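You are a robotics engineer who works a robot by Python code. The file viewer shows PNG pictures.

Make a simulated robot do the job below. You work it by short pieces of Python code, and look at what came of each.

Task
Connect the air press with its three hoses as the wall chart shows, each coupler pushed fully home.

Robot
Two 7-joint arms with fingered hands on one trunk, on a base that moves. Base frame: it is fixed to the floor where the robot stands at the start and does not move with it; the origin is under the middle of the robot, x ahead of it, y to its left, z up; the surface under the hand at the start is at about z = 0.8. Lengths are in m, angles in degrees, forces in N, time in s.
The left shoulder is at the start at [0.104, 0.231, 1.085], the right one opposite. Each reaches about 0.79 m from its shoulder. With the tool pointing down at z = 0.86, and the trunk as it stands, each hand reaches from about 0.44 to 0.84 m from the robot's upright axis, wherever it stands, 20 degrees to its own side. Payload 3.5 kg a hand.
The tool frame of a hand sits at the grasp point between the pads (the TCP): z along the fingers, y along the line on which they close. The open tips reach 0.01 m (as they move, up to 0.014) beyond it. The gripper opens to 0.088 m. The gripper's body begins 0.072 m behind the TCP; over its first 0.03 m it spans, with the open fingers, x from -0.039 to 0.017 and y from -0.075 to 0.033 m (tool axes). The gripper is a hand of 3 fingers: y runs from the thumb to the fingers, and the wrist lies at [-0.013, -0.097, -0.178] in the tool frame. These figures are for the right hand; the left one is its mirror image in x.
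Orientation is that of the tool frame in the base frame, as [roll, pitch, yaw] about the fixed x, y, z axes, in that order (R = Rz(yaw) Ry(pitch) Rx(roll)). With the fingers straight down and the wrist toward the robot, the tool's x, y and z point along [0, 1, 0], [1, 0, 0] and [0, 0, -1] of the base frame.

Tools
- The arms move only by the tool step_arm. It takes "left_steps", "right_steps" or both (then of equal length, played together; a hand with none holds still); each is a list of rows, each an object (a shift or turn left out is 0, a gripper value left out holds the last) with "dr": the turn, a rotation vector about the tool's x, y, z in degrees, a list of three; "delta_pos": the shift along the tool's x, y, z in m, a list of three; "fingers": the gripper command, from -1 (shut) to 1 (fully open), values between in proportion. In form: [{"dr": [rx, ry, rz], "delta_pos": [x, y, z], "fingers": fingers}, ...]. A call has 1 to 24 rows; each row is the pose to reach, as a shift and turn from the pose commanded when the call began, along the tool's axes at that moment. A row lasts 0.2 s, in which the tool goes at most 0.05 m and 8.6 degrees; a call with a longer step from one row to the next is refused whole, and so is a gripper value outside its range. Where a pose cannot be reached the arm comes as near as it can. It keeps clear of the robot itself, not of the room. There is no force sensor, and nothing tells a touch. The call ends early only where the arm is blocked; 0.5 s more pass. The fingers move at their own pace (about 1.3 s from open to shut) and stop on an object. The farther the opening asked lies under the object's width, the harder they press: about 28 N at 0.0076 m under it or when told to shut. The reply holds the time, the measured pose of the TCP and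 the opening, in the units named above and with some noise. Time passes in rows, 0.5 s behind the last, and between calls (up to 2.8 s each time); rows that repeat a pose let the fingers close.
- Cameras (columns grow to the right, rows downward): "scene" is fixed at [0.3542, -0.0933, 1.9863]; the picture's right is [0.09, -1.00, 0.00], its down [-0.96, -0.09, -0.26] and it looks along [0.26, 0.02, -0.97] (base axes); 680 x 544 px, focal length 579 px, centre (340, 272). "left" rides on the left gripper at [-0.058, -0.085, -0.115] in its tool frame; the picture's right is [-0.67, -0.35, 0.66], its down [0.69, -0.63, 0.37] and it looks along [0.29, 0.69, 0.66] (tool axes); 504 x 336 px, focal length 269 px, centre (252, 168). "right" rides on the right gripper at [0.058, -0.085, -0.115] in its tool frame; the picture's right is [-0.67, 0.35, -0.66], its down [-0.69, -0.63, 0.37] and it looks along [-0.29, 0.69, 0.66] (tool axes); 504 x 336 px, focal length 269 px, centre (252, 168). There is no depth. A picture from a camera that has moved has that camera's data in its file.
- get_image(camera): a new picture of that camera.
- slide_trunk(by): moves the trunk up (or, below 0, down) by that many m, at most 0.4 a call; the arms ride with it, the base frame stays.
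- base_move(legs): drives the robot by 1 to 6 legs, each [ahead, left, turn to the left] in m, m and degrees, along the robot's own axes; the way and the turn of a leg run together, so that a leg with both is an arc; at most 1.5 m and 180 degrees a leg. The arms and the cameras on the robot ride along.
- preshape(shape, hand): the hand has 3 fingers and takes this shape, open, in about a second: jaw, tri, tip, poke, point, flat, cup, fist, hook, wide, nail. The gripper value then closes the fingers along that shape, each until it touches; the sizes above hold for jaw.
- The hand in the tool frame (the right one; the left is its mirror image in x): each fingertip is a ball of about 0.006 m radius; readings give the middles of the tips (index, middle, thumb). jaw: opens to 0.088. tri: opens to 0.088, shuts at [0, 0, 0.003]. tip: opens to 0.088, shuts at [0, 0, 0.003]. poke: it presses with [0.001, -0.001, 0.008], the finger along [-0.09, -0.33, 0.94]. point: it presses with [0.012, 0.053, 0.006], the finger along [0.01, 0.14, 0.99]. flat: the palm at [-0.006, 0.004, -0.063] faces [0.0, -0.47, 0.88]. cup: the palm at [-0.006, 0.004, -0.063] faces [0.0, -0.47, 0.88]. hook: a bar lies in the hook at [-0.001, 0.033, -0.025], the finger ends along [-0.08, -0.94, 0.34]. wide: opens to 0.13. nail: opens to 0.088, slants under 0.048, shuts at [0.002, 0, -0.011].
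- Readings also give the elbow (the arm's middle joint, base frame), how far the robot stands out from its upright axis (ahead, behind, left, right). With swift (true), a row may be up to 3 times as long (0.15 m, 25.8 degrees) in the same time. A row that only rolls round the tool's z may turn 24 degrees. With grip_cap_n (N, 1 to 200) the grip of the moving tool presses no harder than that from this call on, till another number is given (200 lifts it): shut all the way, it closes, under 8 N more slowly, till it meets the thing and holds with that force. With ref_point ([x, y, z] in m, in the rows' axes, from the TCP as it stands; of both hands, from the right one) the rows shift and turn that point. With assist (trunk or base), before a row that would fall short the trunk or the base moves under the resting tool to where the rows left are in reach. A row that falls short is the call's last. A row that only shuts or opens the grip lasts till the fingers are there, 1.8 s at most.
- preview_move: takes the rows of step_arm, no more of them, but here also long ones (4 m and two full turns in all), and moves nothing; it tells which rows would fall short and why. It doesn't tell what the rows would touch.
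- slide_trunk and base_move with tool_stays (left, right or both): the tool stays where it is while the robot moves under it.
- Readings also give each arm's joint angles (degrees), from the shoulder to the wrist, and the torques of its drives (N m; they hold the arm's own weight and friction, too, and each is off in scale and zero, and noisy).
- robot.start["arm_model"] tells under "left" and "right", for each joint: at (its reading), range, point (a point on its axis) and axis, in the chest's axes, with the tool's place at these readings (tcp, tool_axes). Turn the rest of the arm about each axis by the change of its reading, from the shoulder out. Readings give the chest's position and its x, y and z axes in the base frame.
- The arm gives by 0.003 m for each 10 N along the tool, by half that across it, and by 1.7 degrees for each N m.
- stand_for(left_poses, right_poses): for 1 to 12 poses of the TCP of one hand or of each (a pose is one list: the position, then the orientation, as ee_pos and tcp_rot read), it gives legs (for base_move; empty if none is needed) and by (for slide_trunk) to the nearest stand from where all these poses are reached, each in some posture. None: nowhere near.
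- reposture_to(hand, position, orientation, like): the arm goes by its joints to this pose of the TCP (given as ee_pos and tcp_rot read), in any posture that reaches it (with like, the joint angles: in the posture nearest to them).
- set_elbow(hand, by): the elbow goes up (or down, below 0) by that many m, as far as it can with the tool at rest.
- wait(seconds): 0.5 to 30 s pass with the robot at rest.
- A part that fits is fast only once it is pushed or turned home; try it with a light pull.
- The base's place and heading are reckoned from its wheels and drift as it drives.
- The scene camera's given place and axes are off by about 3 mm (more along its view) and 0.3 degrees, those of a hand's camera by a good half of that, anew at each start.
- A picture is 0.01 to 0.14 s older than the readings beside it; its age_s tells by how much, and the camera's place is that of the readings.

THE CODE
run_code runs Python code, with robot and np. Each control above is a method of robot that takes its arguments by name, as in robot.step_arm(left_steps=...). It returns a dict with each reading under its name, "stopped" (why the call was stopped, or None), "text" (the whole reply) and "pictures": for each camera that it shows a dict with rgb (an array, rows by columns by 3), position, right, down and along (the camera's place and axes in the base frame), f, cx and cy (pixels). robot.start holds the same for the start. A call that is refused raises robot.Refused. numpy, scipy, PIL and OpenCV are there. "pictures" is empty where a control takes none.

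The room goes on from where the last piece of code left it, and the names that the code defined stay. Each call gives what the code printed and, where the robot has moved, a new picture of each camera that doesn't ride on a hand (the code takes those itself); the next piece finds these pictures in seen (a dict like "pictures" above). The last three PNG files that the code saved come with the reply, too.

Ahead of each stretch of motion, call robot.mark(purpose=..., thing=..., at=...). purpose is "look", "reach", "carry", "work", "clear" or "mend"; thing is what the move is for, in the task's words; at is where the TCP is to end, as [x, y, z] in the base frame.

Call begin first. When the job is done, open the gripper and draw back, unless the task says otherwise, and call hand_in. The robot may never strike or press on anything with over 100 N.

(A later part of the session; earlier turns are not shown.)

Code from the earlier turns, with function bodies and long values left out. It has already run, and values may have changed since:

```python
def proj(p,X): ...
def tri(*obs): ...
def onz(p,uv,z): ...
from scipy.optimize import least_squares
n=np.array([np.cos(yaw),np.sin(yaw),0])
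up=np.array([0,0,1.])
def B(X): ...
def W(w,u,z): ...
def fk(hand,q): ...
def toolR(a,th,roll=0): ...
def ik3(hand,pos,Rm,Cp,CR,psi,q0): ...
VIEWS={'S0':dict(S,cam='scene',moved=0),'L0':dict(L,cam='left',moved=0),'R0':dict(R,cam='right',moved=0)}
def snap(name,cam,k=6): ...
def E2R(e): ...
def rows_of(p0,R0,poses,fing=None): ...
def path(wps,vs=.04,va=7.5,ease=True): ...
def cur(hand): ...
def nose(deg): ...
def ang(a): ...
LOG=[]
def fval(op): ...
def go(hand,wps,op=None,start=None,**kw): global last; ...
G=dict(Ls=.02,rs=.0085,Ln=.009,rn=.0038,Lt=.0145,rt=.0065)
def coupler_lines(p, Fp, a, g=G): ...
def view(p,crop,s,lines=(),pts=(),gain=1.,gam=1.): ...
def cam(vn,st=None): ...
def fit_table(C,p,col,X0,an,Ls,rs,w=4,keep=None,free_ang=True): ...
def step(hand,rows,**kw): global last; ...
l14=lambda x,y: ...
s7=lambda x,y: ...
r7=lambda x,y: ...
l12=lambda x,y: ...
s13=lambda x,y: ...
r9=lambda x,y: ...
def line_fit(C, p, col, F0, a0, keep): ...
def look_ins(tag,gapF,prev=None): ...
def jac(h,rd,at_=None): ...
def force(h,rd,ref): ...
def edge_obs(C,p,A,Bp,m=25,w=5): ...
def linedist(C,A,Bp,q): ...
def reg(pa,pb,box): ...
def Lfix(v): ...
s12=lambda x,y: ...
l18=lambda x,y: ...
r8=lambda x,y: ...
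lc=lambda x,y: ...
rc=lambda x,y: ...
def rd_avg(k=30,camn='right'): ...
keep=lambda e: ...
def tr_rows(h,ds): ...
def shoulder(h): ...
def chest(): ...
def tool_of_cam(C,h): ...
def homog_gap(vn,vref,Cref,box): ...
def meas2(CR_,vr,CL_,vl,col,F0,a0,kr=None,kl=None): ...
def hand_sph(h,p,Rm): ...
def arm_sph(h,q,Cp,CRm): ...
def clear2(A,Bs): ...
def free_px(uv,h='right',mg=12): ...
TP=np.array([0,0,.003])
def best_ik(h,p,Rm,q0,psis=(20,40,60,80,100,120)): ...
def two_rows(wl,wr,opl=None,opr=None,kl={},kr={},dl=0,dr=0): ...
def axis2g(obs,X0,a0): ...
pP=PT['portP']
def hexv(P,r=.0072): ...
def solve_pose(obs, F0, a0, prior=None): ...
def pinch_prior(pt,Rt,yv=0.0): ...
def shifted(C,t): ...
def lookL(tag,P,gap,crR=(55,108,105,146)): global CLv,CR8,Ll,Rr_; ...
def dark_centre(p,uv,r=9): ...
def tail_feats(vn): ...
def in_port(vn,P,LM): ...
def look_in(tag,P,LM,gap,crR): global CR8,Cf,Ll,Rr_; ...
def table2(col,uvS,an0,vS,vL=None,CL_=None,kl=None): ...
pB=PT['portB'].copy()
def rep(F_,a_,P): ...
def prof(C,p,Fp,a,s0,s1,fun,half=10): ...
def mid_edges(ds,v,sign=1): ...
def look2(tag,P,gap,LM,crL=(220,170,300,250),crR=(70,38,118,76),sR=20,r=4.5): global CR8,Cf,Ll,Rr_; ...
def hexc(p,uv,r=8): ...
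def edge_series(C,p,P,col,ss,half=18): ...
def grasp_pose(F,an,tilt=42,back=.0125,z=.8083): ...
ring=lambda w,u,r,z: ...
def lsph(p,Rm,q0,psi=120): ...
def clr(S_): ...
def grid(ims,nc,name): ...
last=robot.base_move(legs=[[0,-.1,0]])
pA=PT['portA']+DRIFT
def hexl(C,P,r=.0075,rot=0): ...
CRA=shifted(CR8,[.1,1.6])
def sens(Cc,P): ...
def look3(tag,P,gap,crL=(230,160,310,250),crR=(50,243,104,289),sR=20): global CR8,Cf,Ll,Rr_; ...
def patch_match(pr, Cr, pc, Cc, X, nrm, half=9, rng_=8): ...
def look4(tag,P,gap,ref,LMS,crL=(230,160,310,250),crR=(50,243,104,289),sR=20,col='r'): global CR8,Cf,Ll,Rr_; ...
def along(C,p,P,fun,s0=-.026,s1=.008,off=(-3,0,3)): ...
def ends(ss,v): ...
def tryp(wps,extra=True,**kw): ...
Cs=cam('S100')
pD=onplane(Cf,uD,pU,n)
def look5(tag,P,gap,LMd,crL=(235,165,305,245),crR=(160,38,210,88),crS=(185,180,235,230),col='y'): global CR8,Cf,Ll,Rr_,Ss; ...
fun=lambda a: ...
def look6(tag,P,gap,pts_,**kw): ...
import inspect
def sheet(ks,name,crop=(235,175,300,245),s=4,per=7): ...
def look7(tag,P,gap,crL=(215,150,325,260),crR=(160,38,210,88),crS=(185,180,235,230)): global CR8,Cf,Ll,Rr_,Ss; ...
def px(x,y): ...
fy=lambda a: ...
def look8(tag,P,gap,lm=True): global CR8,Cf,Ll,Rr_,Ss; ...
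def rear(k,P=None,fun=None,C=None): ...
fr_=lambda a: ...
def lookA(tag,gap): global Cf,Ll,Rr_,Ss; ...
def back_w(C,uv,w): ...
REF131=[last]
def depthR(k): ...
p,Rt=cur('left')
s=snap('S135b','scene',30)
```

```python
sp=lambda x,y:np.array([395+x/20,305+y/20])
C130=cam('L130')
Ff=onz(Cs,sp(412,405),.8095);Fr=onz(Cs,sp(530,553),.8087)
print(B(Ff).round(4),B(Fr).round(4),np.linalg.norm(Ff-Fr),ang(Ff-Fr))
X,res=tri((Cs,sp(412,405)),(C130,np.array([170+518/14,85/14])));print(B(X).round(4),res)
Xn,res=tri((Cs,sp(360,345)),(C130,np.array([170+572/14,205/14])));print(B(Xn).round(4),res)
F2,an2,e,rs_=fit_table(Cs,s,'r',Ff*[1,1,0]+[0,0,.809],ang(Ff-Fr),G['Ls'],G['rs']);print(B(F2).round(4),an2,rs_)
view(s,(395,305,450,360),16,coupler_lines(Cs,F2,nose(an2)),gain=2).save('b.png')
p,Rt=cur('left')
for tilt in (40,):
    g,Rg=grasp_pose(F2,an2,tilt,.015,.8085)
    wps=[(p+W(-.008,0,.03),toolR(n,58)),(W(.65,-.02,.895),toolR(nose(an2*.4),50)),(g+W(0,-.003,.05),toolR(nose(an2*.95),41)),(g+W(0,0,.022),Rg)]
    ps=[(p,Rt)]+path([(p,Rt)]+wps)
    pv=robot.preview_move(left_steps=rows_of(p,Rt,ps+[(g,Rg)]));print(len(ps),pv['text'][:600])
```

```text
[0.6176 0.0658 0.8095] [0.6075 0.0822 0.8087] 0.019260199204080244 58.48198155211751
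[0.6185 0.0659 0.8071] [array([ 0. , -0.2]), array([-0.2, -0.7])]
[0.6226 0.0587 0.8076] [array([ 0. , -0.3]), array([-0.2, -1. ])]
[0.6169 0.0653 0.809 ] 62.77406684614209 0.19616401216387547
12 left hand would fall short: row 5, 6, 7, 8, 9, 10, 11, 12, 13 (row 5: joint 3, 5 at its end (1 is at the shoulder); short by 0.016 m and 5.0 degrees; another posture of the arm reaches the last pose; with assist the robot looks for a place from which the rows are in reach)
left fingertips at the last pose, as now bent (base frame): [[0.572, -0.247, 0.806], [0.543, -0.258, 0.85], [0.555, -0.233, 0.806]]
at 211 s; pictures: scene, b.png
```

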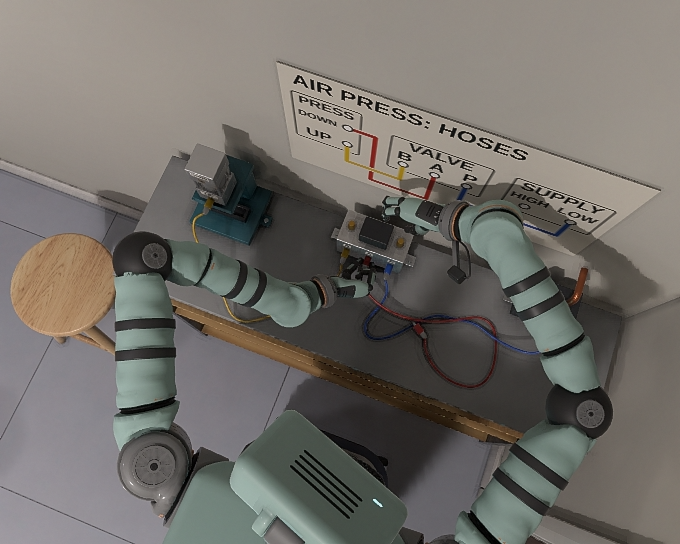

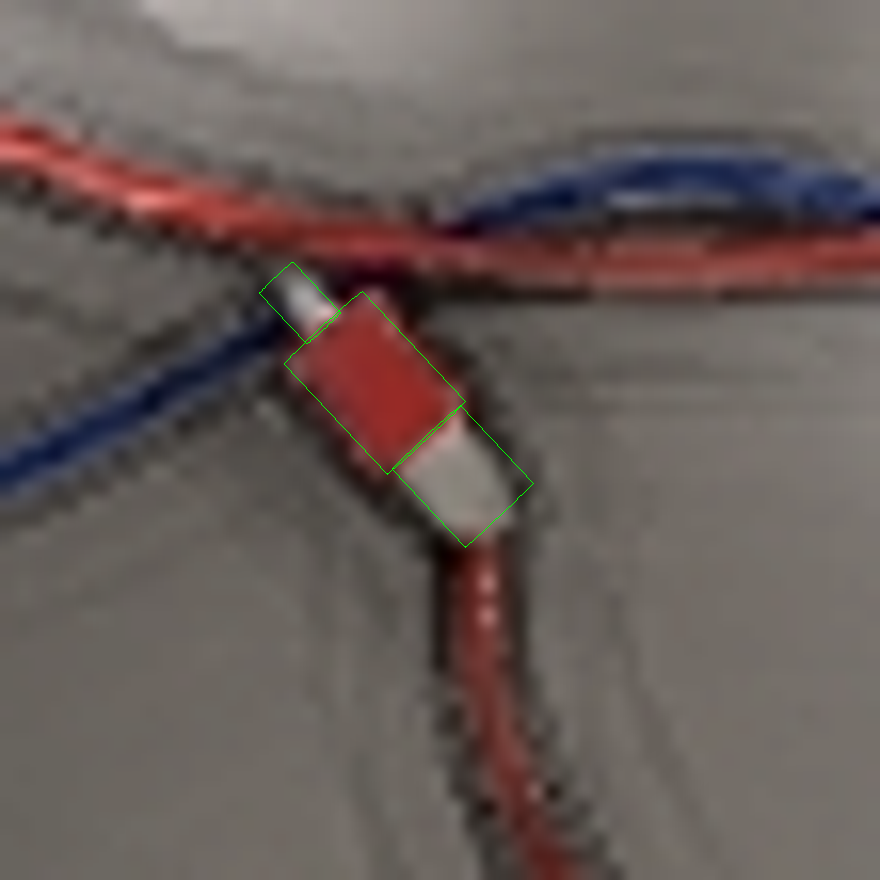

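```python
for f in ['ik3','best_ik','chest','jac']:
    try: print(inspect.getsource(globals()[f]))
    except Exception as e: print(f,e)
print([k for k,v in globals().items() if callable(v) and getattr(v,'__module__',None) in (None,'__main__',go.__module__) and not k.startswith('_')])
for r_ in LOG:
    if r_['t'] in (129.7,132.0,136.1,140.3,153.0,157.2,191.6,204.5):
        Rm=E2R(r_['left_tcp_rot']);print(r_['t'],B(np.array(r_['left_ee_pos'])).round(3),round(ang(Rm[:,0]),1),r_['left_joint angles'],B(np.array(r_['left_elbow'])).round(3))
```

```text
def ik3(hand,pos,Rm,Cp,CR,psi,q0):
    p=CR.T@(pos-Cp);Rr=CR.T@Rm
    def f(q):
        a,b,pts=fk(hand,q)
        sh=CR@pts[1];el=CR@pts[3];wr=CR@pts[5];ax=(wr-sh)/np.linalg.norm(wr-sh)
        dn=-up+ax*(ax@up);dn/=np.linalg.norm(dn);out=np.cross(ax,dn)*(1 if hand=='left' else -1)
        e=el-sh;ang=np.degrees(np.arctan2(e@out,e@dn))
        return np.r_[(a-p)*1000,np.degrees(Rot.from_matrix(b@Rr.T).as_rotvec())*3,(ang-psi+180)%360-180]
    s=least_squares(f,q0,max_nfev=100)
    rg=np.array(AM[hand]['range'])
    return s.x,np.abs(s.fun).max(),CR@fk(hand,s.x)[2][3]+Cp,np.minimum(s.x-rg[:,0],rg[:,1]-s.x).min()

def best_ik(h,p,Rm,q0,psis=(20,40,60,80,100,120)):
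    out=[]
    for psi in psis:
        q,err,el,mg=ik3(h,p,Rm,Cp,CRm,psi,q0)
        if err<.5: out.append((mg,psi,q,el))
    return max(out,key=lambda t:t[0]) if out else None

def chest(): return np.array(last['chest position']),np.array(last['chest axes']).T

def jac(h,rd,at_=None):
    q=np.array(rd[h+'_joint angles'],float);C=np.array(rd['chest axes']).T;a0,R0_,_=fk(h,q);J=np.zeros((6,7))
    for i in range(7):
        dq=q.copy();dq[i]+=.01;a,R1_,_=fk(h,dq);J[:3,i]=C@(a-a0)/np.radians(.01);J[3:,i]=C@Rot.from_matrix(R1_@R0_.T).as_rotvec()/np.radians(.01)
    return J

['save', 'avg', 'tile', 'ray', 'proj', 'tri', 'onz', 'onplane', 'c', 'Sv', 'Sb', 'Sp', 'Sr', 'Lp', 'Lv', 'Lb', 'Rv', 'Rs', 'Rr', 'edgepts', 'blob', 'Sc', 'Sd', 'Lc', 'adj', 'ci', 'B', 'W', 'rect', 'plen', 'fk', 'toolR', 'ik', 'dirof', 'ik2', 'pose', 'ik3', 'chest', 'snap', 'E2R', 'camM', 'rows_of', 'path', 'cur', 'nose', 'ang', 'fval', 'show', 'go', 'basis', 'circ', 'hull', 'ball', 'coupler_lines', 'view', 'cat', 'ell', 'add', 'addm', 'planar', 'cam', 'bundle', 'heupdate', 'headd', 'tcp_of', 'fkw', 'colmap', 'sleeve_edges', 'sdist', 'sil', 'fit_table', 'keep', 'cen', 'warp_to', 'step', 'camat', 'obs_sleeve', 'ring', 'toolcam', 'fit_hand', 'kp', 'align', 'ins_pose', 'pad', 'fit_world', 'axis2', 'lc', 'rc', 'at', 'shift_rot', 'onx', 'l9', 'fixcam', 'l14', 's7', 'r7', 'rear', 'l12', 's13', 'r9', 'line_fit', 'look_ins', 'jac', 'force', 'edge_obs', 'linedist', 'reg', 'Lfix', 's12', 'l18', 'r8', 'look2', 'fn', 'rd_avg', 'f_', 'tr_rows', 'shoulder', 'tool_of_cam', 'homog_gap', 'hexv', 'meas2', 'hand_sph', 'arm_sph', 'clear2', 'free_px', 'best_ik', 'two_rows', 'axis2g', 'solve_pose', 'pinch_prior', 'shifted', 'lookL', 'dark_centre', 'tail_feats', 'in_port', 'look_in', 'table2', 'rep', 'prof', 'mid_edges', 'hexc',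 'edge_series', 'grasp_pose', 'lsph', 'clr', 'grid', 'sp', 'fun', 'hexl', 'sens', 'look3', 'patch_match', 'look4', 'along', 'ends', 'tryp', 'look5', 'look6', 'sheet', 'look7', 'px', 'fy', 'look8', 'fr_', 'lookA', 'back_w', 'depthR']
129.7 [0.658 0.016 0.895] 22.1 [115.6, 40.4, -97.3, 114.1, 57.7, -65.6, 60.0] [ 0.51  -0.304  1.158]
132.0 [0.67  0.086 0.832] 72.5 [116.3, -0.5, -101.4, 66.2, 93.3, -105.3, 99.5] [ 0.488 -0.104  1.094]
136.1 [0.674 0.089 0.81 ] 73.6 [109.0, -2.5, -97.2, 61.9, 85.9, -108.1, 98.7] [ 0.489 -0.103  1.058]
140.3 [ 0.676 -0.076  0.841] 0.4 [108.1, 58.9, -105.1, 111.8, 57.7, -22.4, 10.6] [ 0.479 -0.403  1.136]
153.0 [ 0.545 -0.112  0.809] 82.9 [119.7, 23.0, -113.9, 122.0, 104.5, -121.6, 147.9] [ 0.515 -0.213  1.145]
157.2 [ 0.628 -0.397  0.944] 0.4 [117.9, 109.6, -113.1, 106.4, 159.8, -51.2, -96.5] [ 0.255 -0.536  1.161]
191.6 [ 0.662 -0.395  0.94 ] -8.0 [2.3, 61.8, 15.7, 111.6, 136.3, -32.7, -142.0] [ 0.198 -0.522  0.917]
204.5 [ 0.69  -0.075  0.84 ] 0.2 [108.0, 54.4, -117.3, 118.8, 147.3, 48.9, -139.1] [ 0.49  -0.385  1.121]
at 211 s; pictures: none, as the robot has not moved
```

```python
an2=61.;F2=W(.6173,.0656,.809)
p,Rt=cur('left');g,Rg=grasp_pose(F2,an2,41,.015,.8085)
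res={}
for t1,a1,w1,u1,z1 in ((35,0,.68,-.07,.89),(25,0,.68,-.07,.89),(35,-10,.68,-.07,.89),(30,5,.68,-.05,.89),(35,0,.66,-.07,.89),(20,0,.67,-.06,.89),(40,0,.69,-.07,.89)):
    wps=[(p+W(-.008,0,.028),toolR(n,56)),(W(w1,u1,z1),toolR(nose(a1),t1)),(W(.65,.02,.885),toolR(nose(25),min(36,t1+5))),(g+W(0.004,-.003,.05),toolR(nose(an2*.9),40)),(g+W(0,0,.022),Rg)]
    ps=[(p,Rt)]+path([(p,Rt)]+wps)
    pv=robot.preview_move(left_steps=rows_of(p,Rt,ps+[(g,Rg)]));print((t1,a1,w1,u1,z1),len(ps),pv['text'][:230].replace('\n',' '))
```

```text
(35, 0, 0.68, -0.07, 0.89) 15 left hand would fall short: row 8, 9, 10, 11, 12, 13, 14, 15, 16 (row 8: joint 3, 5 at its end (1 is at the shoulder); short by 0.011 m and 3.0 degrees; another posture of the arm reaches the last pose; with assist the robot looks
(25, 0, 0.68, -0.07, 0.89) 16 left hand would fall short: row 10, 11, 12, 13, 14, 15, 16, 17 (row 10: joint 3, 5 at its end (1 is at the shoulder); short by 0.02 m and 5.0 degrees; another posture of the arm reaches the last pose; with assist the robot looks f
(35, -10, 0.68, -0.07, 0.89) 16 left hand would fall short: row 10, 11, 12, 13, 14, 15, 16, 17 (row 10: joint 3, 5 at its end (1 is at the shoulder); short by 0.023 m and 8.0 degrees; another posture of the arm reaches the last pose; with assist the robot looks 
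(30, 5, 0.68, -0.05, 0.89) 15 left hand would fall short: row 9, 10, 11, 12, 13, 14, 15, 16 (row 9: joint 3, 5 at its end (1 is at the shoulder); short by 0.027 m and 8.0 degrees; another posture of the arm reaches the last pose; with assist the robot looks fo
(35, 0, 0.66, -0.07, 0.89) 15 left hand would fall short: row 8, 9, 10, 11, 12, 13, 14, 15, 16 (row 8: joint 3, 5 at its end (1 is at the shoulder); short by 0.011 m and 3.0 degrees; another posture of the arm reaches the last pose; with assist the robot looks
(20, 0, 0.67, -0.06, 0.89) 17 left hand would fall short: row 11, 12, 13, 14, 15, 16, 17, 18 (row 11: joint 3, 5 at its end (1 is at the shoulder); short by 0.009 m and 4.0 degrees; another posture of the arm reaches the last pose; with assist the robot looks 
(40, 0, 0.69, -0.07, 0.89) 14 left hand would fall short: row 8, 9, 10, 11, 12, 13, 14, 15 (row 8: joint 3, 5 at its end (1 is at the shoulder); short by 0.032 m and 9.0 degrees; another posture of the arm reaches the last pose; with assist the robot looks for
at 211 s; pictures: scene
```

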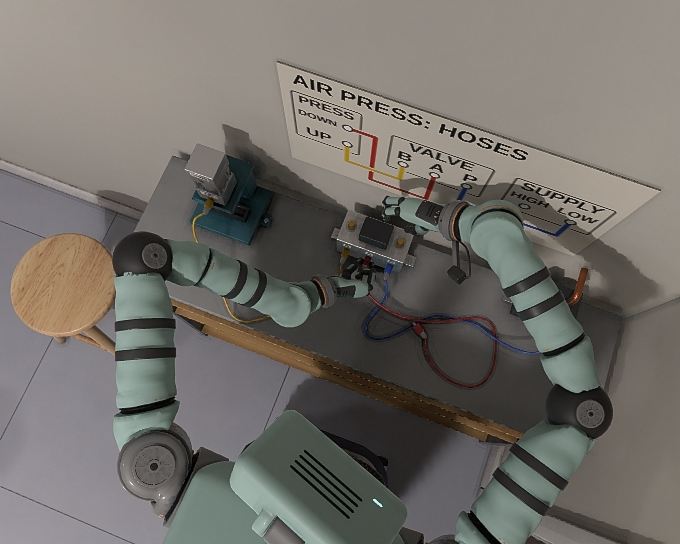

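```python
Cp,CRm=chest();q_now=np.array(last['left_joint angles'],float)
def FKW(q):
    a,b,pts=fk('left',q);return CRm@a+Cp,CRm@b,[CRm@x+Cp for x in pts]
pre=g+W(0,0,.022)
for psi in (60,80,100,120,140,160):
    q,err,el,mg=ik3('left',pre,Rg,Cp,CRm,psi,np.array([115,10,-105,95,90,-105,100.]));print(psi,q.round(0),round(err,2),B(el).round(3),round(mg))
print('DOWN')
Rd=toolR(n,35)
for psi in (40,60,80,100,120,140):
    q,err,el,mg=ik3('left',pD-n*.02,Rd,Cp,CRm,psi,np.array([117.9,109.6,-113.1,106.4,159.8,-51.2,-96.5]));print(psi,q.round(0),round(err,2),B(el).round(3),round(mg))
print(B(FKW(q_now)[0]),B(FKW(q_now)[2][1]))
```

```text
60 [  79.   -1.  -66.   88.   62. -144.   93.] 0.0 [ 0.475 -0.157  0.93 ] 20
80 [  92.    4.  -77.   88.   76. -137.  102.] 0.0 [ 0.501 -0.158  0.99 ] 27
100 [ 105.    5.  -90.   88.   84. -123.  106.] 0.0 [ 0.509 -0.146  1.054] 28
120 [ 119.    4. -102.   88.   89. -107.  107.] 0.0 [ 0.498 -0.122  1.114] 27
140 [ 131.   -0. -114.   88.   95.  -90.  107.] 0.0 [ 0.469 -0.089  1.162] 23
160 [ 143.   -7. -125.   87.  101.  -73.  104.] 0.0 [ 0.427 -0.052  1.193] 16
DOWN
40 [ 227.  153. -167.   90.  130. -114.  -44.] 0.0 [ 0.348 -0.489  0.996] -57
60 [ 225.  140. -180.   90.  134.  -94.  -56.] 0.0 [ 0.318 -0.52   1.045] -55
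80 [ 47.  92. -13.  95. 146. -79. -64.] 0.0 [ 0.303 -0.544  1.089] 18
100 [ 283.  118. -264.   88.  160.  -66.  -82.] 0.0 [ 0.286 -0.525  1.161] -117
120 [ 169.   93. -165.   95.  180.  -55. -103.] 0.0 [ 0.289 -0.503  1.234] -18
140 [ 173.   79. -183.   94.  207.  -55. -124.] 0.0 [ 0.306 -0.461  1.285] -43
[ 0.6943 -0.0761  0.8444] [ 0.2255 -0.2499  1.0776]
at 211 s; pictures: none, as the robot has not moved
```

```python
def psi_of(q):
    a,b,pts=FKW(q);sh,el,wr=pts[1],pts[3],pts[5];ax=(wr-sh)/np.linalg.norm(wr-sh);dn=-up+ax*(ax@up);dn/=np.linalg.norm(dn);e=el-sh
    return np.degrees(np.arctan2(e@np.cross(ax,dn),e@dn))
print(psi_of(q_now))
p,Rt=cur('left')
pU1=p+W(-.012,0,.035);RU1=toolR(n,56)
q1,err,el,mg=ik3('left',pU1,RU1,Cp,CRm,psi_of(q_now),q_now);print(q1.round(0),err)
pE=g+W(0,0,.05);q2,err,el,mg=ik3('left',pE,Rg,Cp,CRm,110,np.array([112,5,-96,88,87,-115,107.]));print(q2.round(0),err)
def jpath(q1,q2,pa,pb,lift,pw=(1,1,1),N=12):
    out=[];q=q1.copy()
    for f in np.linspace(0,1,N+1)[1:]:
        wq=np.array([q1[4+i]+(q2[4+i]-q1[4+i])*f**pw[i] for i in range(3)]);pos=pa+(pb-pa)*f+up*lift*np.sin(np.pi*f);ps_=psi_of(q1)+(psi_of(q2)-psi_of(q1))*f
        s_=least_squares(lambda x:np.r_[(FKW(np.r_[x,wq])[0]-pos)*1e3,psi_of(np.r_[x,wq])-ps_],q[:4]);q=np.r_[s_.x,wq];out.append((pos,FKW(q)[1],q.copy()))
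    return out
def desc(Rm):
    z=B(Rm[:,2]);return np.round([np.degrees(np.arccos(-z[2])),np.degrees(np.arctan2(-z[1],z[0]))]),B(Rm[:,1]).round(2)
for pw in ((1,1,1),(1,.7,1.3)):
    J=jpath(q1,q2,pU1,pE,.015,pw)
    for pos,Rm,q in J:print(B(pos).round(3),*desc(Rm),q.round(0),'cam',B(pos+Rm@np.array([-.058,-.085,-.115])).round(3))
    ps=[(p,Rt)]+path([(p,Rt),(pU1,RU1)]+[(a,b) for a,b,_ in J]+[(pre,Rg)])
    pv=robot.preview_move(left_steps=rows_of(p,Rt,ps[:24]));print(pw,len(ps),pv['text'][:260].replace('\n',' '))
```

```text
124.22500198359212
[ 115.   57. -116.  120.  163.   40. -140.] 1.5415180515013364e-13
[ 114.    7.  -93.   90.   90. -118.  107.] 1.6653345369377348e-13
[ 0.68  -0.062  0.877] [ 48. -11.] [-0.04  0.99  0.16] [ 114.   59. -115.  117.  157.   26. -119.] cam [ 0.56  -0.156  0.898]
[ 0.673 -0.049  0.879] [ 41. -21.] [-0.06  0.97  0.25] [ 113.   59. -113.  113.  151.   13.  -99.] cam [ 0.563 -0.152  0.91 ]
[ 0.667 -0.036  0.881] [ 32. -30.] [-0.06  0.96  0.27] [ 113.   58. -110.  109.  145.    0.  -78.] cam [ 0.568 -0.144  0.929]
[ 0.661 -0.023  0.882] [ 23. -35.] [-0.04  0.97  0.22] [ 114.   55. -107.  104.  139.  -13.  -58.] cam [ 0.572 -0.13   0.95 ]
[ 0.654 -0.01   0.882] [ 13. -29.] [0.   0.99 0.11] [ 115.   50. -104.   99.  133.  -26.  -37.] cam [ 0.574 -0.106  0.973]
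[0.648 0.003 0.881] [ 7. 22.] [ 0.07  1.   -0.04] [ 116.   44. -101.   95.  126.  -39.  -17.] cam [ 0.571 -0.073  0.992]
[0.641 0.016 0.88 ] [13. 75.] [ 0.18  0.96 -0.2 ] [117.  38. -98.  91. 120. -52.   4.] cam [ 0.563 -0.032  1.003]
[0.635 0.029 0.877] [22. 84.] [ 0.32  0.89 -0.34] [118.  31. -95.  89. 114. -65.  24.] cam [0.549 0.012 1.004]
[0.628 0.042 0.873] [29. 84.] [ 0.49  0.77 -0.4 ] [118.  25. -93.  87. 108. -79.  45.] cam [0.531 0.055 0.992]
[0.622 0.055 0.869] [34. 80.] [ 0.66  0.65 -0.37] [118.  18. -92.  87. 102. -92.  66.] cam [0.512 0.093 0.97 ]
[0.616 0.067 0.864] [38. 73.] [ 0.8   0.55 -0.22] [ 116.   12.  -92.   88.   96. -105.   86.] cam [0.493 0.123 0.94 ]
[0.609 0.08  0.858] [41. 61.] [ 0.87  0.48 -0.  ] [ 114.    7.  -93.   90.   90. -118.  107.] cam [0.477 0.144 0.907]
(1, 1, 1) 23 every row is in reach left fingertips at the last pose, as now bent (base frame): [[0.572, -0.247, 0.828], [0.541, -0.258, 0.872], [0.555, -0.233, 0.828]]
[ 0.68  -0.062  0.877] [ 54. -16.] [-0.31  0.95 -0.05] [ 114.   60. -115.  114.  157.   12. -130.] cam [ 0.585 -0.181  0.902]
[ 0.673 -0.049  0.879] [ 49. -24.] [-0.45  0.89 -0.07] [ 115.   59. -112.  109.  151.   -5. -116.] cam [ 0.6   -0.179  0.918]
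[ 0.667 -0.036  0.881] [ 41. -25.] [-0.53  0.84 -0.11] [ 116.   55. -109.  104.  145.  -20.  -99.] cam [ 0.609 -0.167  0.939]
[ 0.661 -0.023  0.882] [ 33. -19.] [-0.55  0.81 -0.17] [ 117.   50. -105.   99.  139.  -33.  -81.] cam [ 0.61  -0.145  0.963]
[ 0.654 -0.01   0.882] [28. -2.] [-0.52  0.81 -0.26] [ 118.   44. -102.   95.  133.  -46.  -61.] cam [ 0.603 -0.115  0.984]
[0.648 0.003 0.881] [28. 23.] [-0.42  0.83 -0.37] [119.  38. -99.  92. 126. -57. -40.] cam [ 0.588 -0.078  0.999]
[0.641 0.016 0.88 ] [33. 44.] [-0.26  0.83 -0.49] [119.  31. -96.  89. 120. -68. -18.] cam [ 0.567 -0.036  1.005]
[0.635 0.029 0.877] [40. 57.] [-0.03  0.82 -0.58] [119.  25. -94.  86. 114. -79.   6.] cam [0.543 0.008 0.999]
[0.628 0.042 0.873] [45. 65.] [ 0.25  0.77 -0.59] [118.  19. -93.  85. 108. -89.  30.] cam [0.519 0.05  0.982]
[0.622 0.055 0.869] [47. 69.] [ 0.53  0.69 -0.49] [118.  14. -92.  85. 102. -99.  55.] cam [0.5   0.088 0.958]
[0.616 0.067 0.864] [45. 69.] [ 0.75  0.6  -0.29] [ 116.   10.  -92.   86.   96. -109.   80.] cam [0.487 0.12  0.931]
[0.609 0.08  0.858] [41. 61.] [ 0.87  0.48 -0.  ] [ 114.    7.  -93.   90.   90. -118.  107.] cam [0.477 0.144 0.907]
(1, 0.7, 1.3) 27 left hand would fall short: row 18 (row 18: the arm would meet the robot's body; short by 0.003 m and 3.0 degrees; another posture of the arm reaches the last pose; with assist the robot looks for a place from which the rows are in reach) left fingertips at th
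at 211 s; pictures: scene
```

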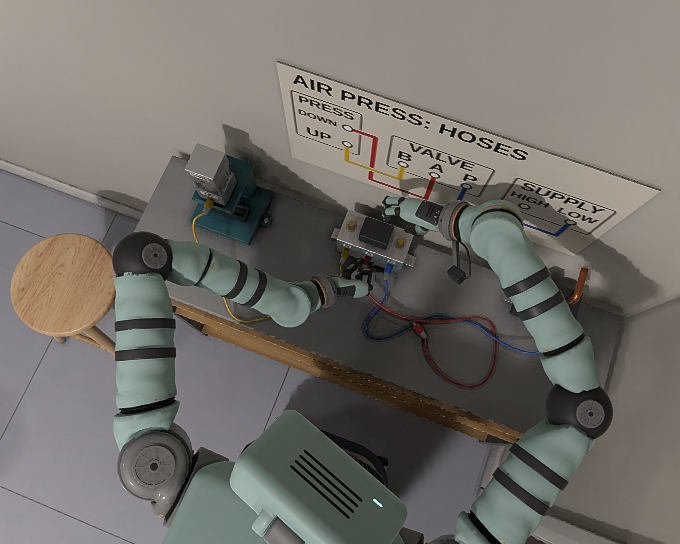

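```python
J=jpath(q1,q2,pU1,pE,.015,(1,1,1))
ps=[(p,Rt)]+path([(p,Rt),(pU1,RU1)]+[(a,b) for a,b,_ in J]+[(pre,Rg)])
rows=rows_of(p,Rt,ps,fval(.026))
for x in rows[10:]:x['fingers']=fval(.021)
assert 'every row' in robot.preview_move(left_steps=rows)['text']
robot.mark(purpose='reach',thing='free coupler of the red hose',at=[float(v) for v in g])
step('left',rows)
Ll=snap('L136','left',10);Ss=snap('S136','scene',20);Rr_=snap('R136','right',30);Cf=cam('L136')
view(Ll,(230,110,380,260),7,coupler_lines(Cf,F2,nose(an2)),gain=1.5).save('a.png')
view(Ss,(320,220,520,400),6,coupler_lines(Cs,F2,nose(an2)),gain=1.8).save('b.png')
print(depthR('R136'),'A',rear('S136',pA,fr_),'B',rear('S136',pB,fy),'P',rear('S136',pP,lambda a:a[...,2]-a[...,0]),'UP',rear('S136'))
```

```text
t 218.2 stopped None left B [0.6067 0.0799 0.8298] rot [-179.7, -41.3, 45.2] open 0.0228 
 tips [[0.0002, 0.0177, 0.0027], [0.007, -0.0031, -0.0385], [0.0, -0.0162, 0.0016]] 
 q [112.5, 5.7, -95.3, 90.0, 88.3, -118.2, 109.0] elbow [ 0.504 -0.137  1.089] tq [8.59, 3.77, 4.74, -0.4, -0.17, -0.35, -0.16] chest [0.1672, -0.0321, 1.0646]
[(-18.6, -0.4), (-19.2, 0.4), (-19.4, 0.6)] A -20.02 B -19.67 P -19.76 UP -19.72
at 218 s; pictures: scene, a.png, b.png
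```

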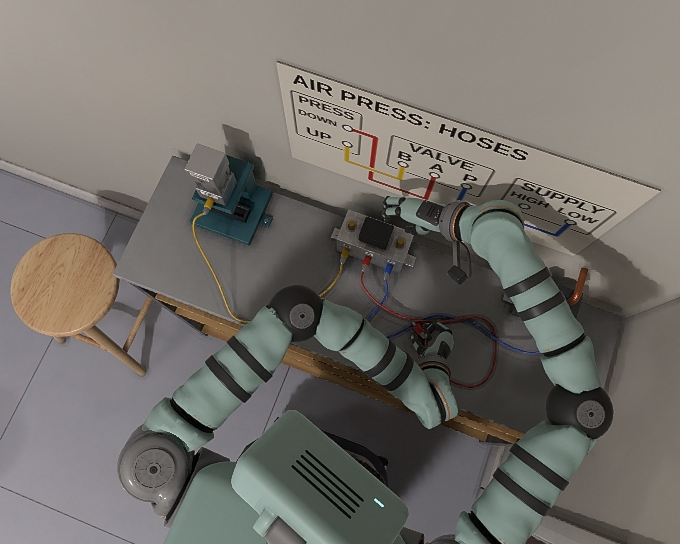

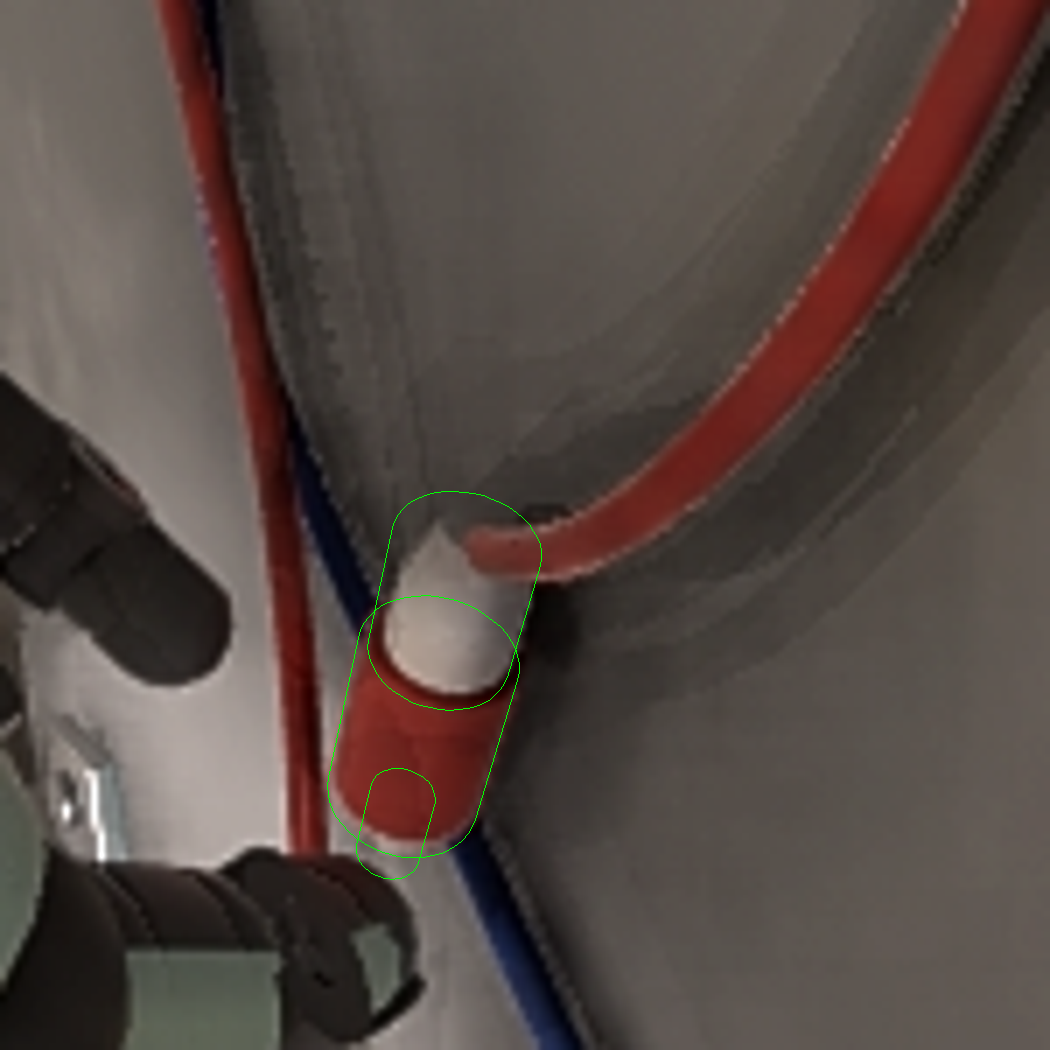

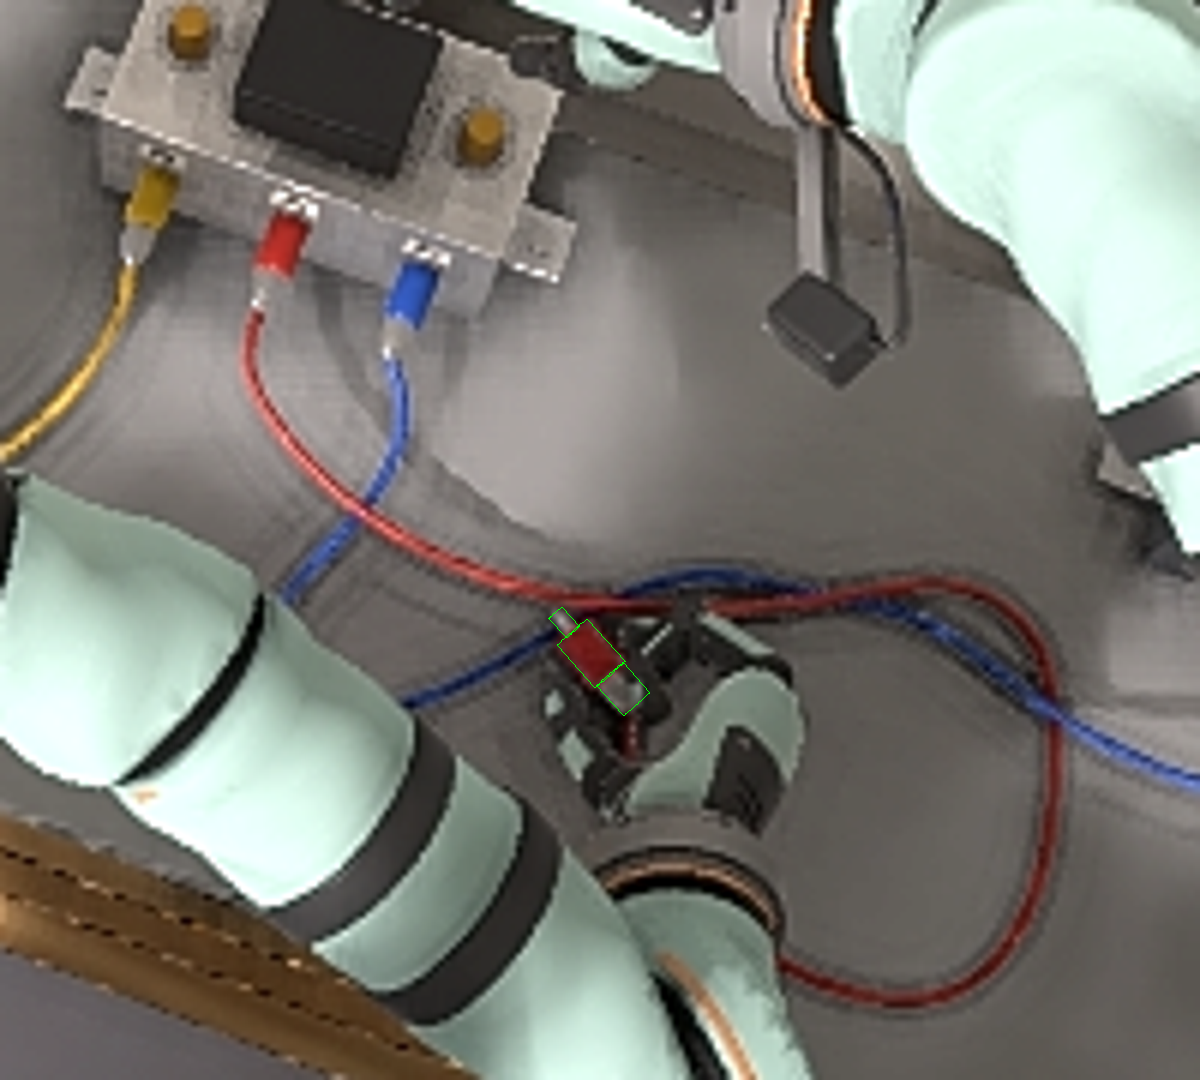

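```python
for z_ in (.8075,.8085,.8095):
    Fx,ax_,e,rs_=fit_table(Cf,Ll,'r',F2*[1,1,0]+[0,0,z_],an2,G['Ls'],G['rs'],keep=lambda e:e[:,1]>203);print(z_,B(Fx).round(4),round(ax_,1),round(rs_,2),len(e))
tp_,Rc=tool_of_cam(Cf,'left');print('tcp by cam',B(tp_).round(4),'raw',B(cur('left')[0]).round(4))
Fx,ax_,e,rs_=fit_table(Cf,Ll,'r',F2*[1,1,0]+[0,0,.8087],an2,G['Ls'],G['rs'],keep=lambda e:e[:,1]>203)
view(Ll,(265,170,325,245),14,coupler_lines(Cf,Fx,nose(ax_)),pts=e[:,:2],gain=1.8).save('a.png')
F3,an3,e3,r3=fit_table(Cs,Ss,'r',F2,an2,G['Ls'],G['rs']);print('scene',B(F3).round(4),an3)
for k in ('L75','L97','L87'):print(k,B(tool_of_cam(cam(k),'left')[0]).round(4))
```

```text
0.8075 [0.6194 0.0659 0.8075] 59.9 0.12 62
0.8085 [0.6172 0.0672 0.8085] 59.6 0.17 63
0.8095 [0.615  0.0685 0.8095] 58.5 0.23 62
tcp by cam [0.6066 0.0795 0.8309] raw [0.6067 0.0799 0.8298]
scene [0.6174 0.0655 0.809 ] 59.177859889096176
L75 [ 0.585  -0.1162  0.832 ]
L97 [ 0.5474 -0.1183  0.8339]
L87 [0.6703 0.0862 0.8321]
at 218 s; pictures: a.png
```

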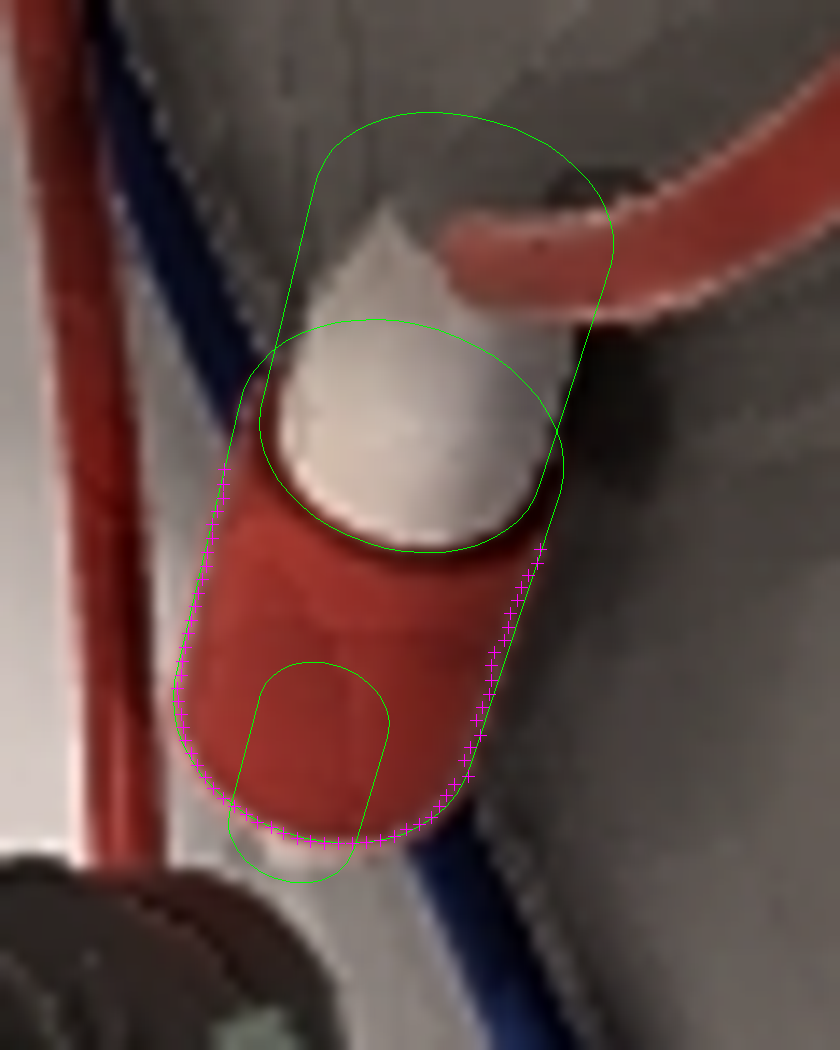

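```python
F2=W(.6177,.0668,.8085);an2=59.8
g,Rg=grasp_pose(F2,an2,41,.015,.8078)
p,Rt=cur('left')
ps=[(g+W(0,0,.013),Rg),(g+W(0,0,.004),Rg),(g,Rg)]
step('left',rows_of(p,Rt,ps))
Ll=snap('L137','left',10)
sheet(['L76','L89','L98','L137'],'a.png',s=7,per=4)
print(B(g).round(4),B(tool_of_cam(cam('L137'),'left')[0]).round(4))
```

```text
t 219.1 stopped None left B [0.6079 0.0837 0.8088] rot [179.6, -40.9, 44.3] open 0.0226 
 tips [[0.0002, 0.0177, 0.0027], [0.007, -0.0031, -0.0385], [0.0011, -0.017, 0.0012]] 
 q [109.7, 4.7, -96.6, 88.4, 83.4, -115.4, 107.5] elbow [ 0.506 -0.135  1.069] tq [8.02, 4.37, 4.22, -0.51, -0.02, -0.21, -0.14] chest [0.1667, -0.0322, 1.0647]
[0.6092 0.0815 0.8078] [0.6091 0.0839 0.8095]
at 219 s; pictures: scene, a.png
```

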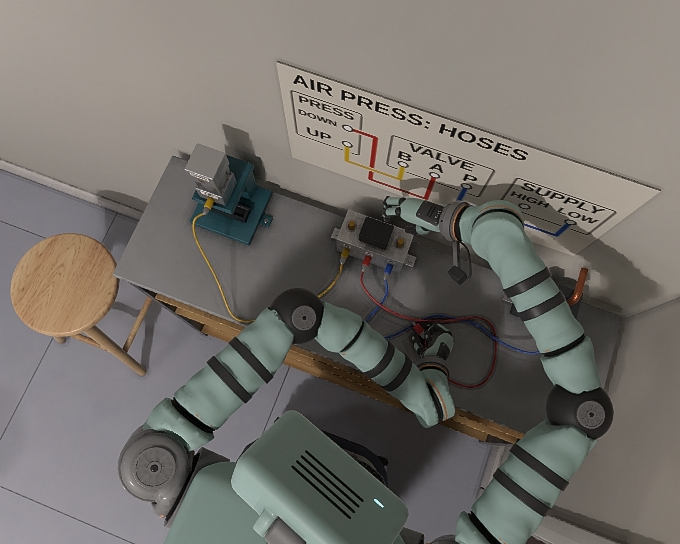

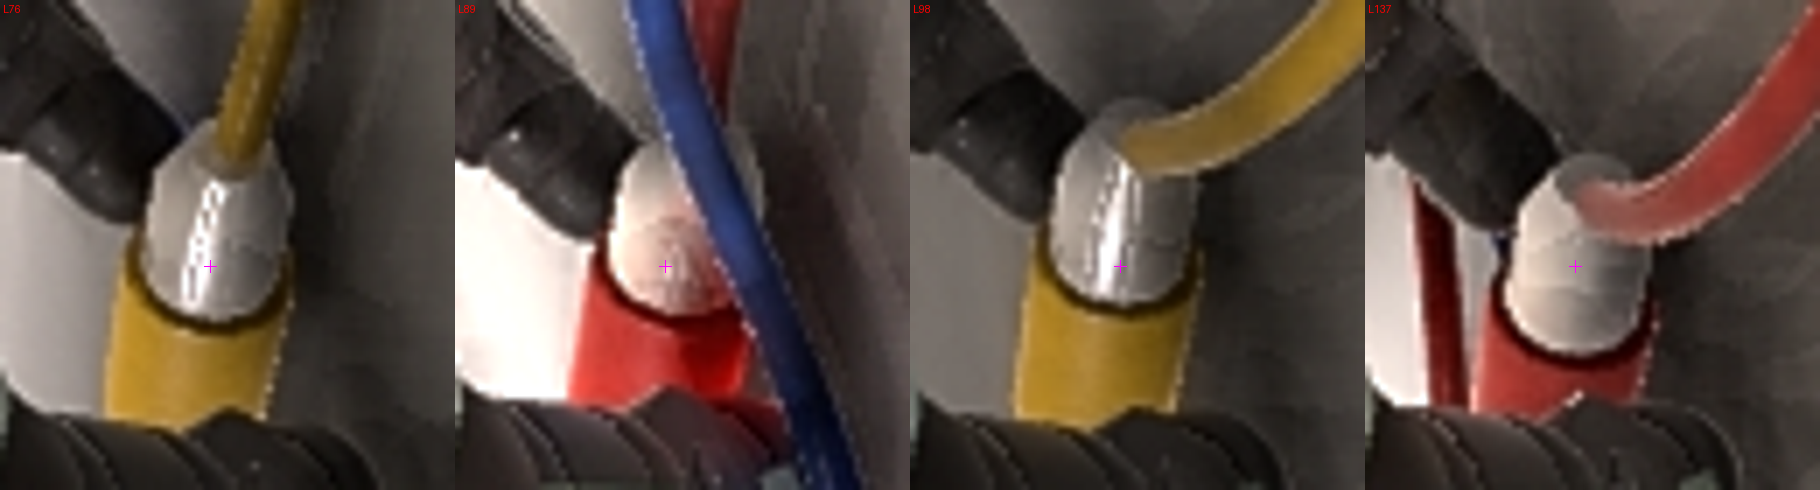

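```python
p,Rt=cur('left');a_=nose(an2);rt_=np.cross(a_,up)
d=a_*.0024-rt_*.0005
r=[{'delta_pos':[float(v) for v in Rt.T@d],'fingers':-1.} for _ in range(4)]
step('left',r,grip_cap_n=5)
Ll=snap('L138','left',10)
sheet(['L77','L90','L99','L138'],'a.png',s=7,per=4)
print(B(g).round(4),B(tool_of_cam(cam('L138'),'left')[0]).round(4))
```

```text
t 220.3 stopped None left B [0.6102 0.0813 0.8095] rot [179.4, -40.9, 44.4] open 0.0125 
 tips [[0.0002, 0.0128, 0.0031], [0.0071, -0.0027, -0.0407], [0.0013, -0.0099, 0.0015]] 
 q [109.7, 5.3, -96.7, 89.1, 83.2, -115.3, 107.6] elbow [ 0.506 -0.141  1.069] tq [8.31, 3.63, 4.16, -0.49, 0.33, -0.07, -0.06] chest [0.1669, -0.032, 1.0646]
[0.6092 0.0815 0.8078] [0.6103 0.0812 0.81  ]
at 220 s; pictures: scene, a.png
```

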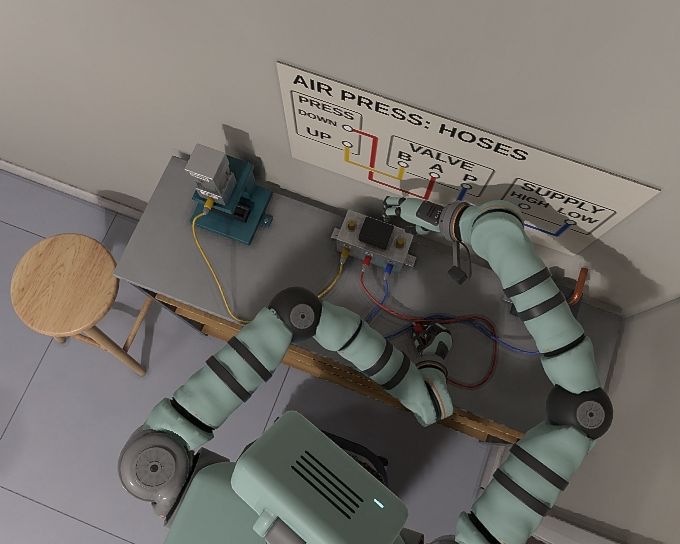

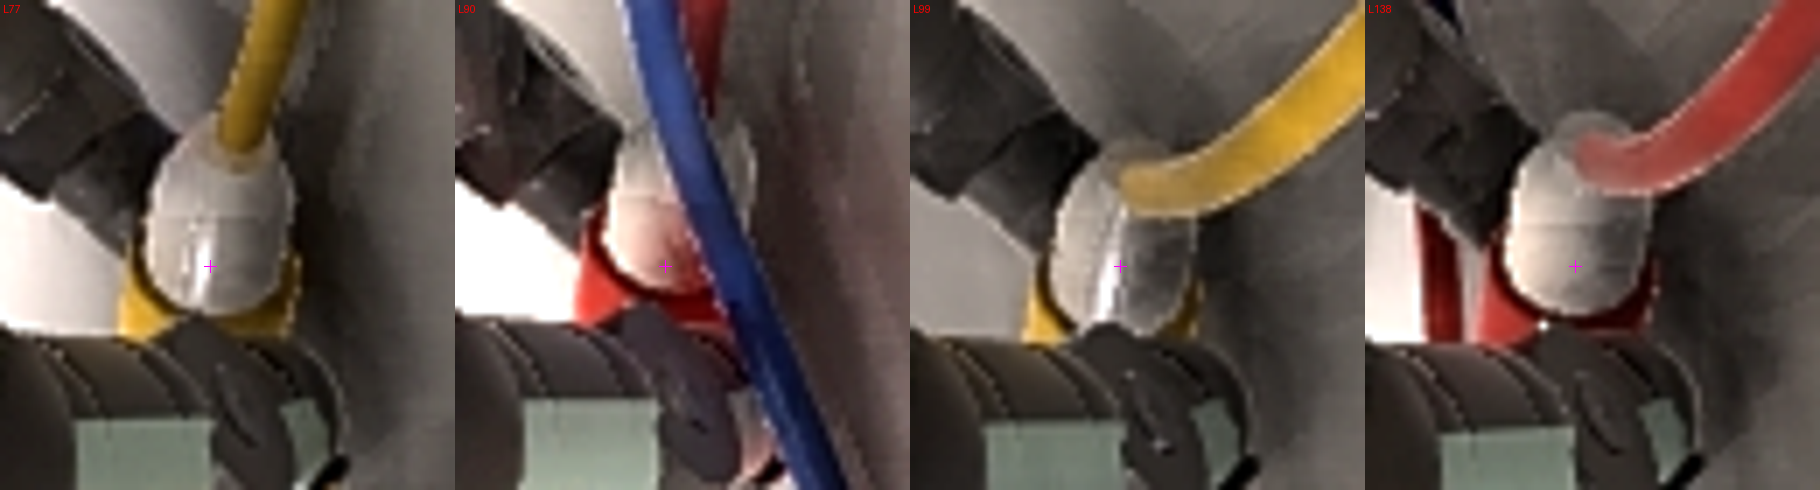

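```python
p,Rt=cur('left')
Rd=toolR(n,35);preD=pD+W(-.032-.015,0,0)-Rd@TP
def carry(wm=(.61,.615,.625),zs=(.88,.935,.99)):
    return [(p+W(-.004,.003,.028),Rt),(W(wm[0],-.01,zs[0]),toolR(nose(42),39)),(W(wm[1],-.16,zs[1]),toolR(nose(18),37)),(W(wm[2],-.30,zs[2]),toolR(nose(4),35)),(preD,Rd)]
for wm in ((.61,.615,.625),(.62,.63,.635)):
    wps=carry(wm);ps=path([(p,Rt)]+wps)
    ext=[(preD+n*.02,Rd),(preD+n*.05,Rd)]
    pv=robot.preview_move(left_steps=rows_of(p,Rt,ps+ext));print(wm,len(ps),pv['text'][:400].replace('\n',' '))
```

```text
(0.61, 0.615, 0.625) 16 every row is in reach left fingertips at the last pose, as now bent (base frame): [[0.762, 0.184, 1.025], [0.746, 0.204, 1.066], [0.768, 0.205, 1.026]]
(0.62, 0.63, 0.635) 16 every row is in reach left fingertips at the last pose, as now bent (base frame): [[0.762, 0.184, 1.025], [0.746, 0.204, 1.066], [0.768, 0.205, 1.026]]
at 220 s; pictures: scene
```

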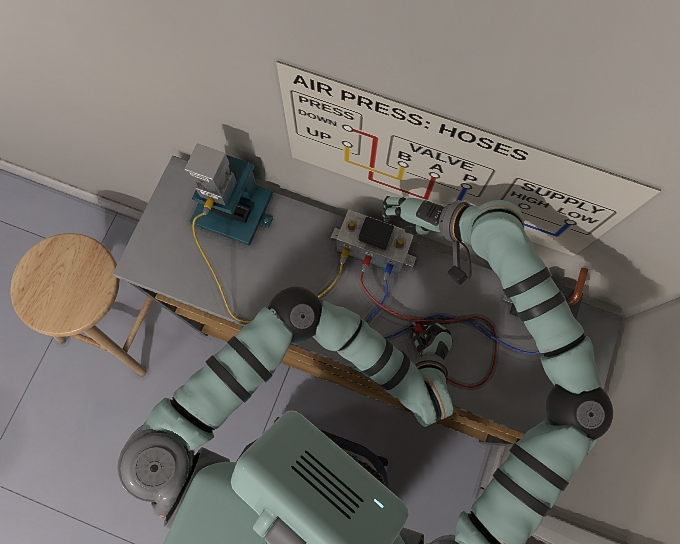

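```python
wps=carry((.612,.62,.628));psD=path([(p,Rt)]+wps,vs=.036,va=7)
print([B(q).round(3).tolist() for q,_ in psD])
K=max(i for i,(q,_) in enumerate(psD) if B(q)[1]>-.25)
robot.mark(purpose='carry',thing='red hose coupler to PRESS DOWN',at=[float(v) for v in pD-n*.017])
step('left',rows_of(p,Rt,psD[:K+1]),grip_cap_n=9)
Ll=snap('L139','left',10);Ss=snap('S139','scene',10)
view(Ss,(180,160,600,420),4,gain=1.7).save('b.png')
sheet(['L78','L91','L100','L139'],'a.png',s=7,per=4)
```

```text
[[0.607, 0.084, 0.826], [0.607, 0.073, 0.852], [0.609, 0.041, 0.865], [0.611, 0.008, 0.874], [0.613, -0.025, 0.886], [0.615, -0.058, 0.898], [0.616, -0.09, 0.91], [0.618, -0.123, 0.921], [0.62, -0.156, 0.933], [0.622, -0.188, 0.946], [0.623, -0.221, 0.958], [0.625, -0.253, 0.971], [0.627, -0.285, 0.984], [0.629, -0.317, 0.997], [0.631, -0.35, 1.01], [0.633, -0.382, 1.023], [0.634, -0.393, 1.027]]
t 223.1 stopped None left B [ 0.6248 -0.2234  0.9578] rot [179.9, -36.1, -3.6] open 0.0111 
 tips [[-0.0012, 0.0104, 0.003], [0.0075, -0.0017, -0.0486], [0.0001, -0.0107, 0.0025]] 
 q [105.2, 95.5, -86.6, 132.3, 87.8, -38.2, -8.8] elbow [ 0.33  -0.522  1.156] tq [6.11, 2.26, 4.75, -1.13, 0.07, 0.12, -0.09] chest [0.1675, -0.0308, 1.0636]
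at 223 s; pictures: scene, b.png, a.png
```

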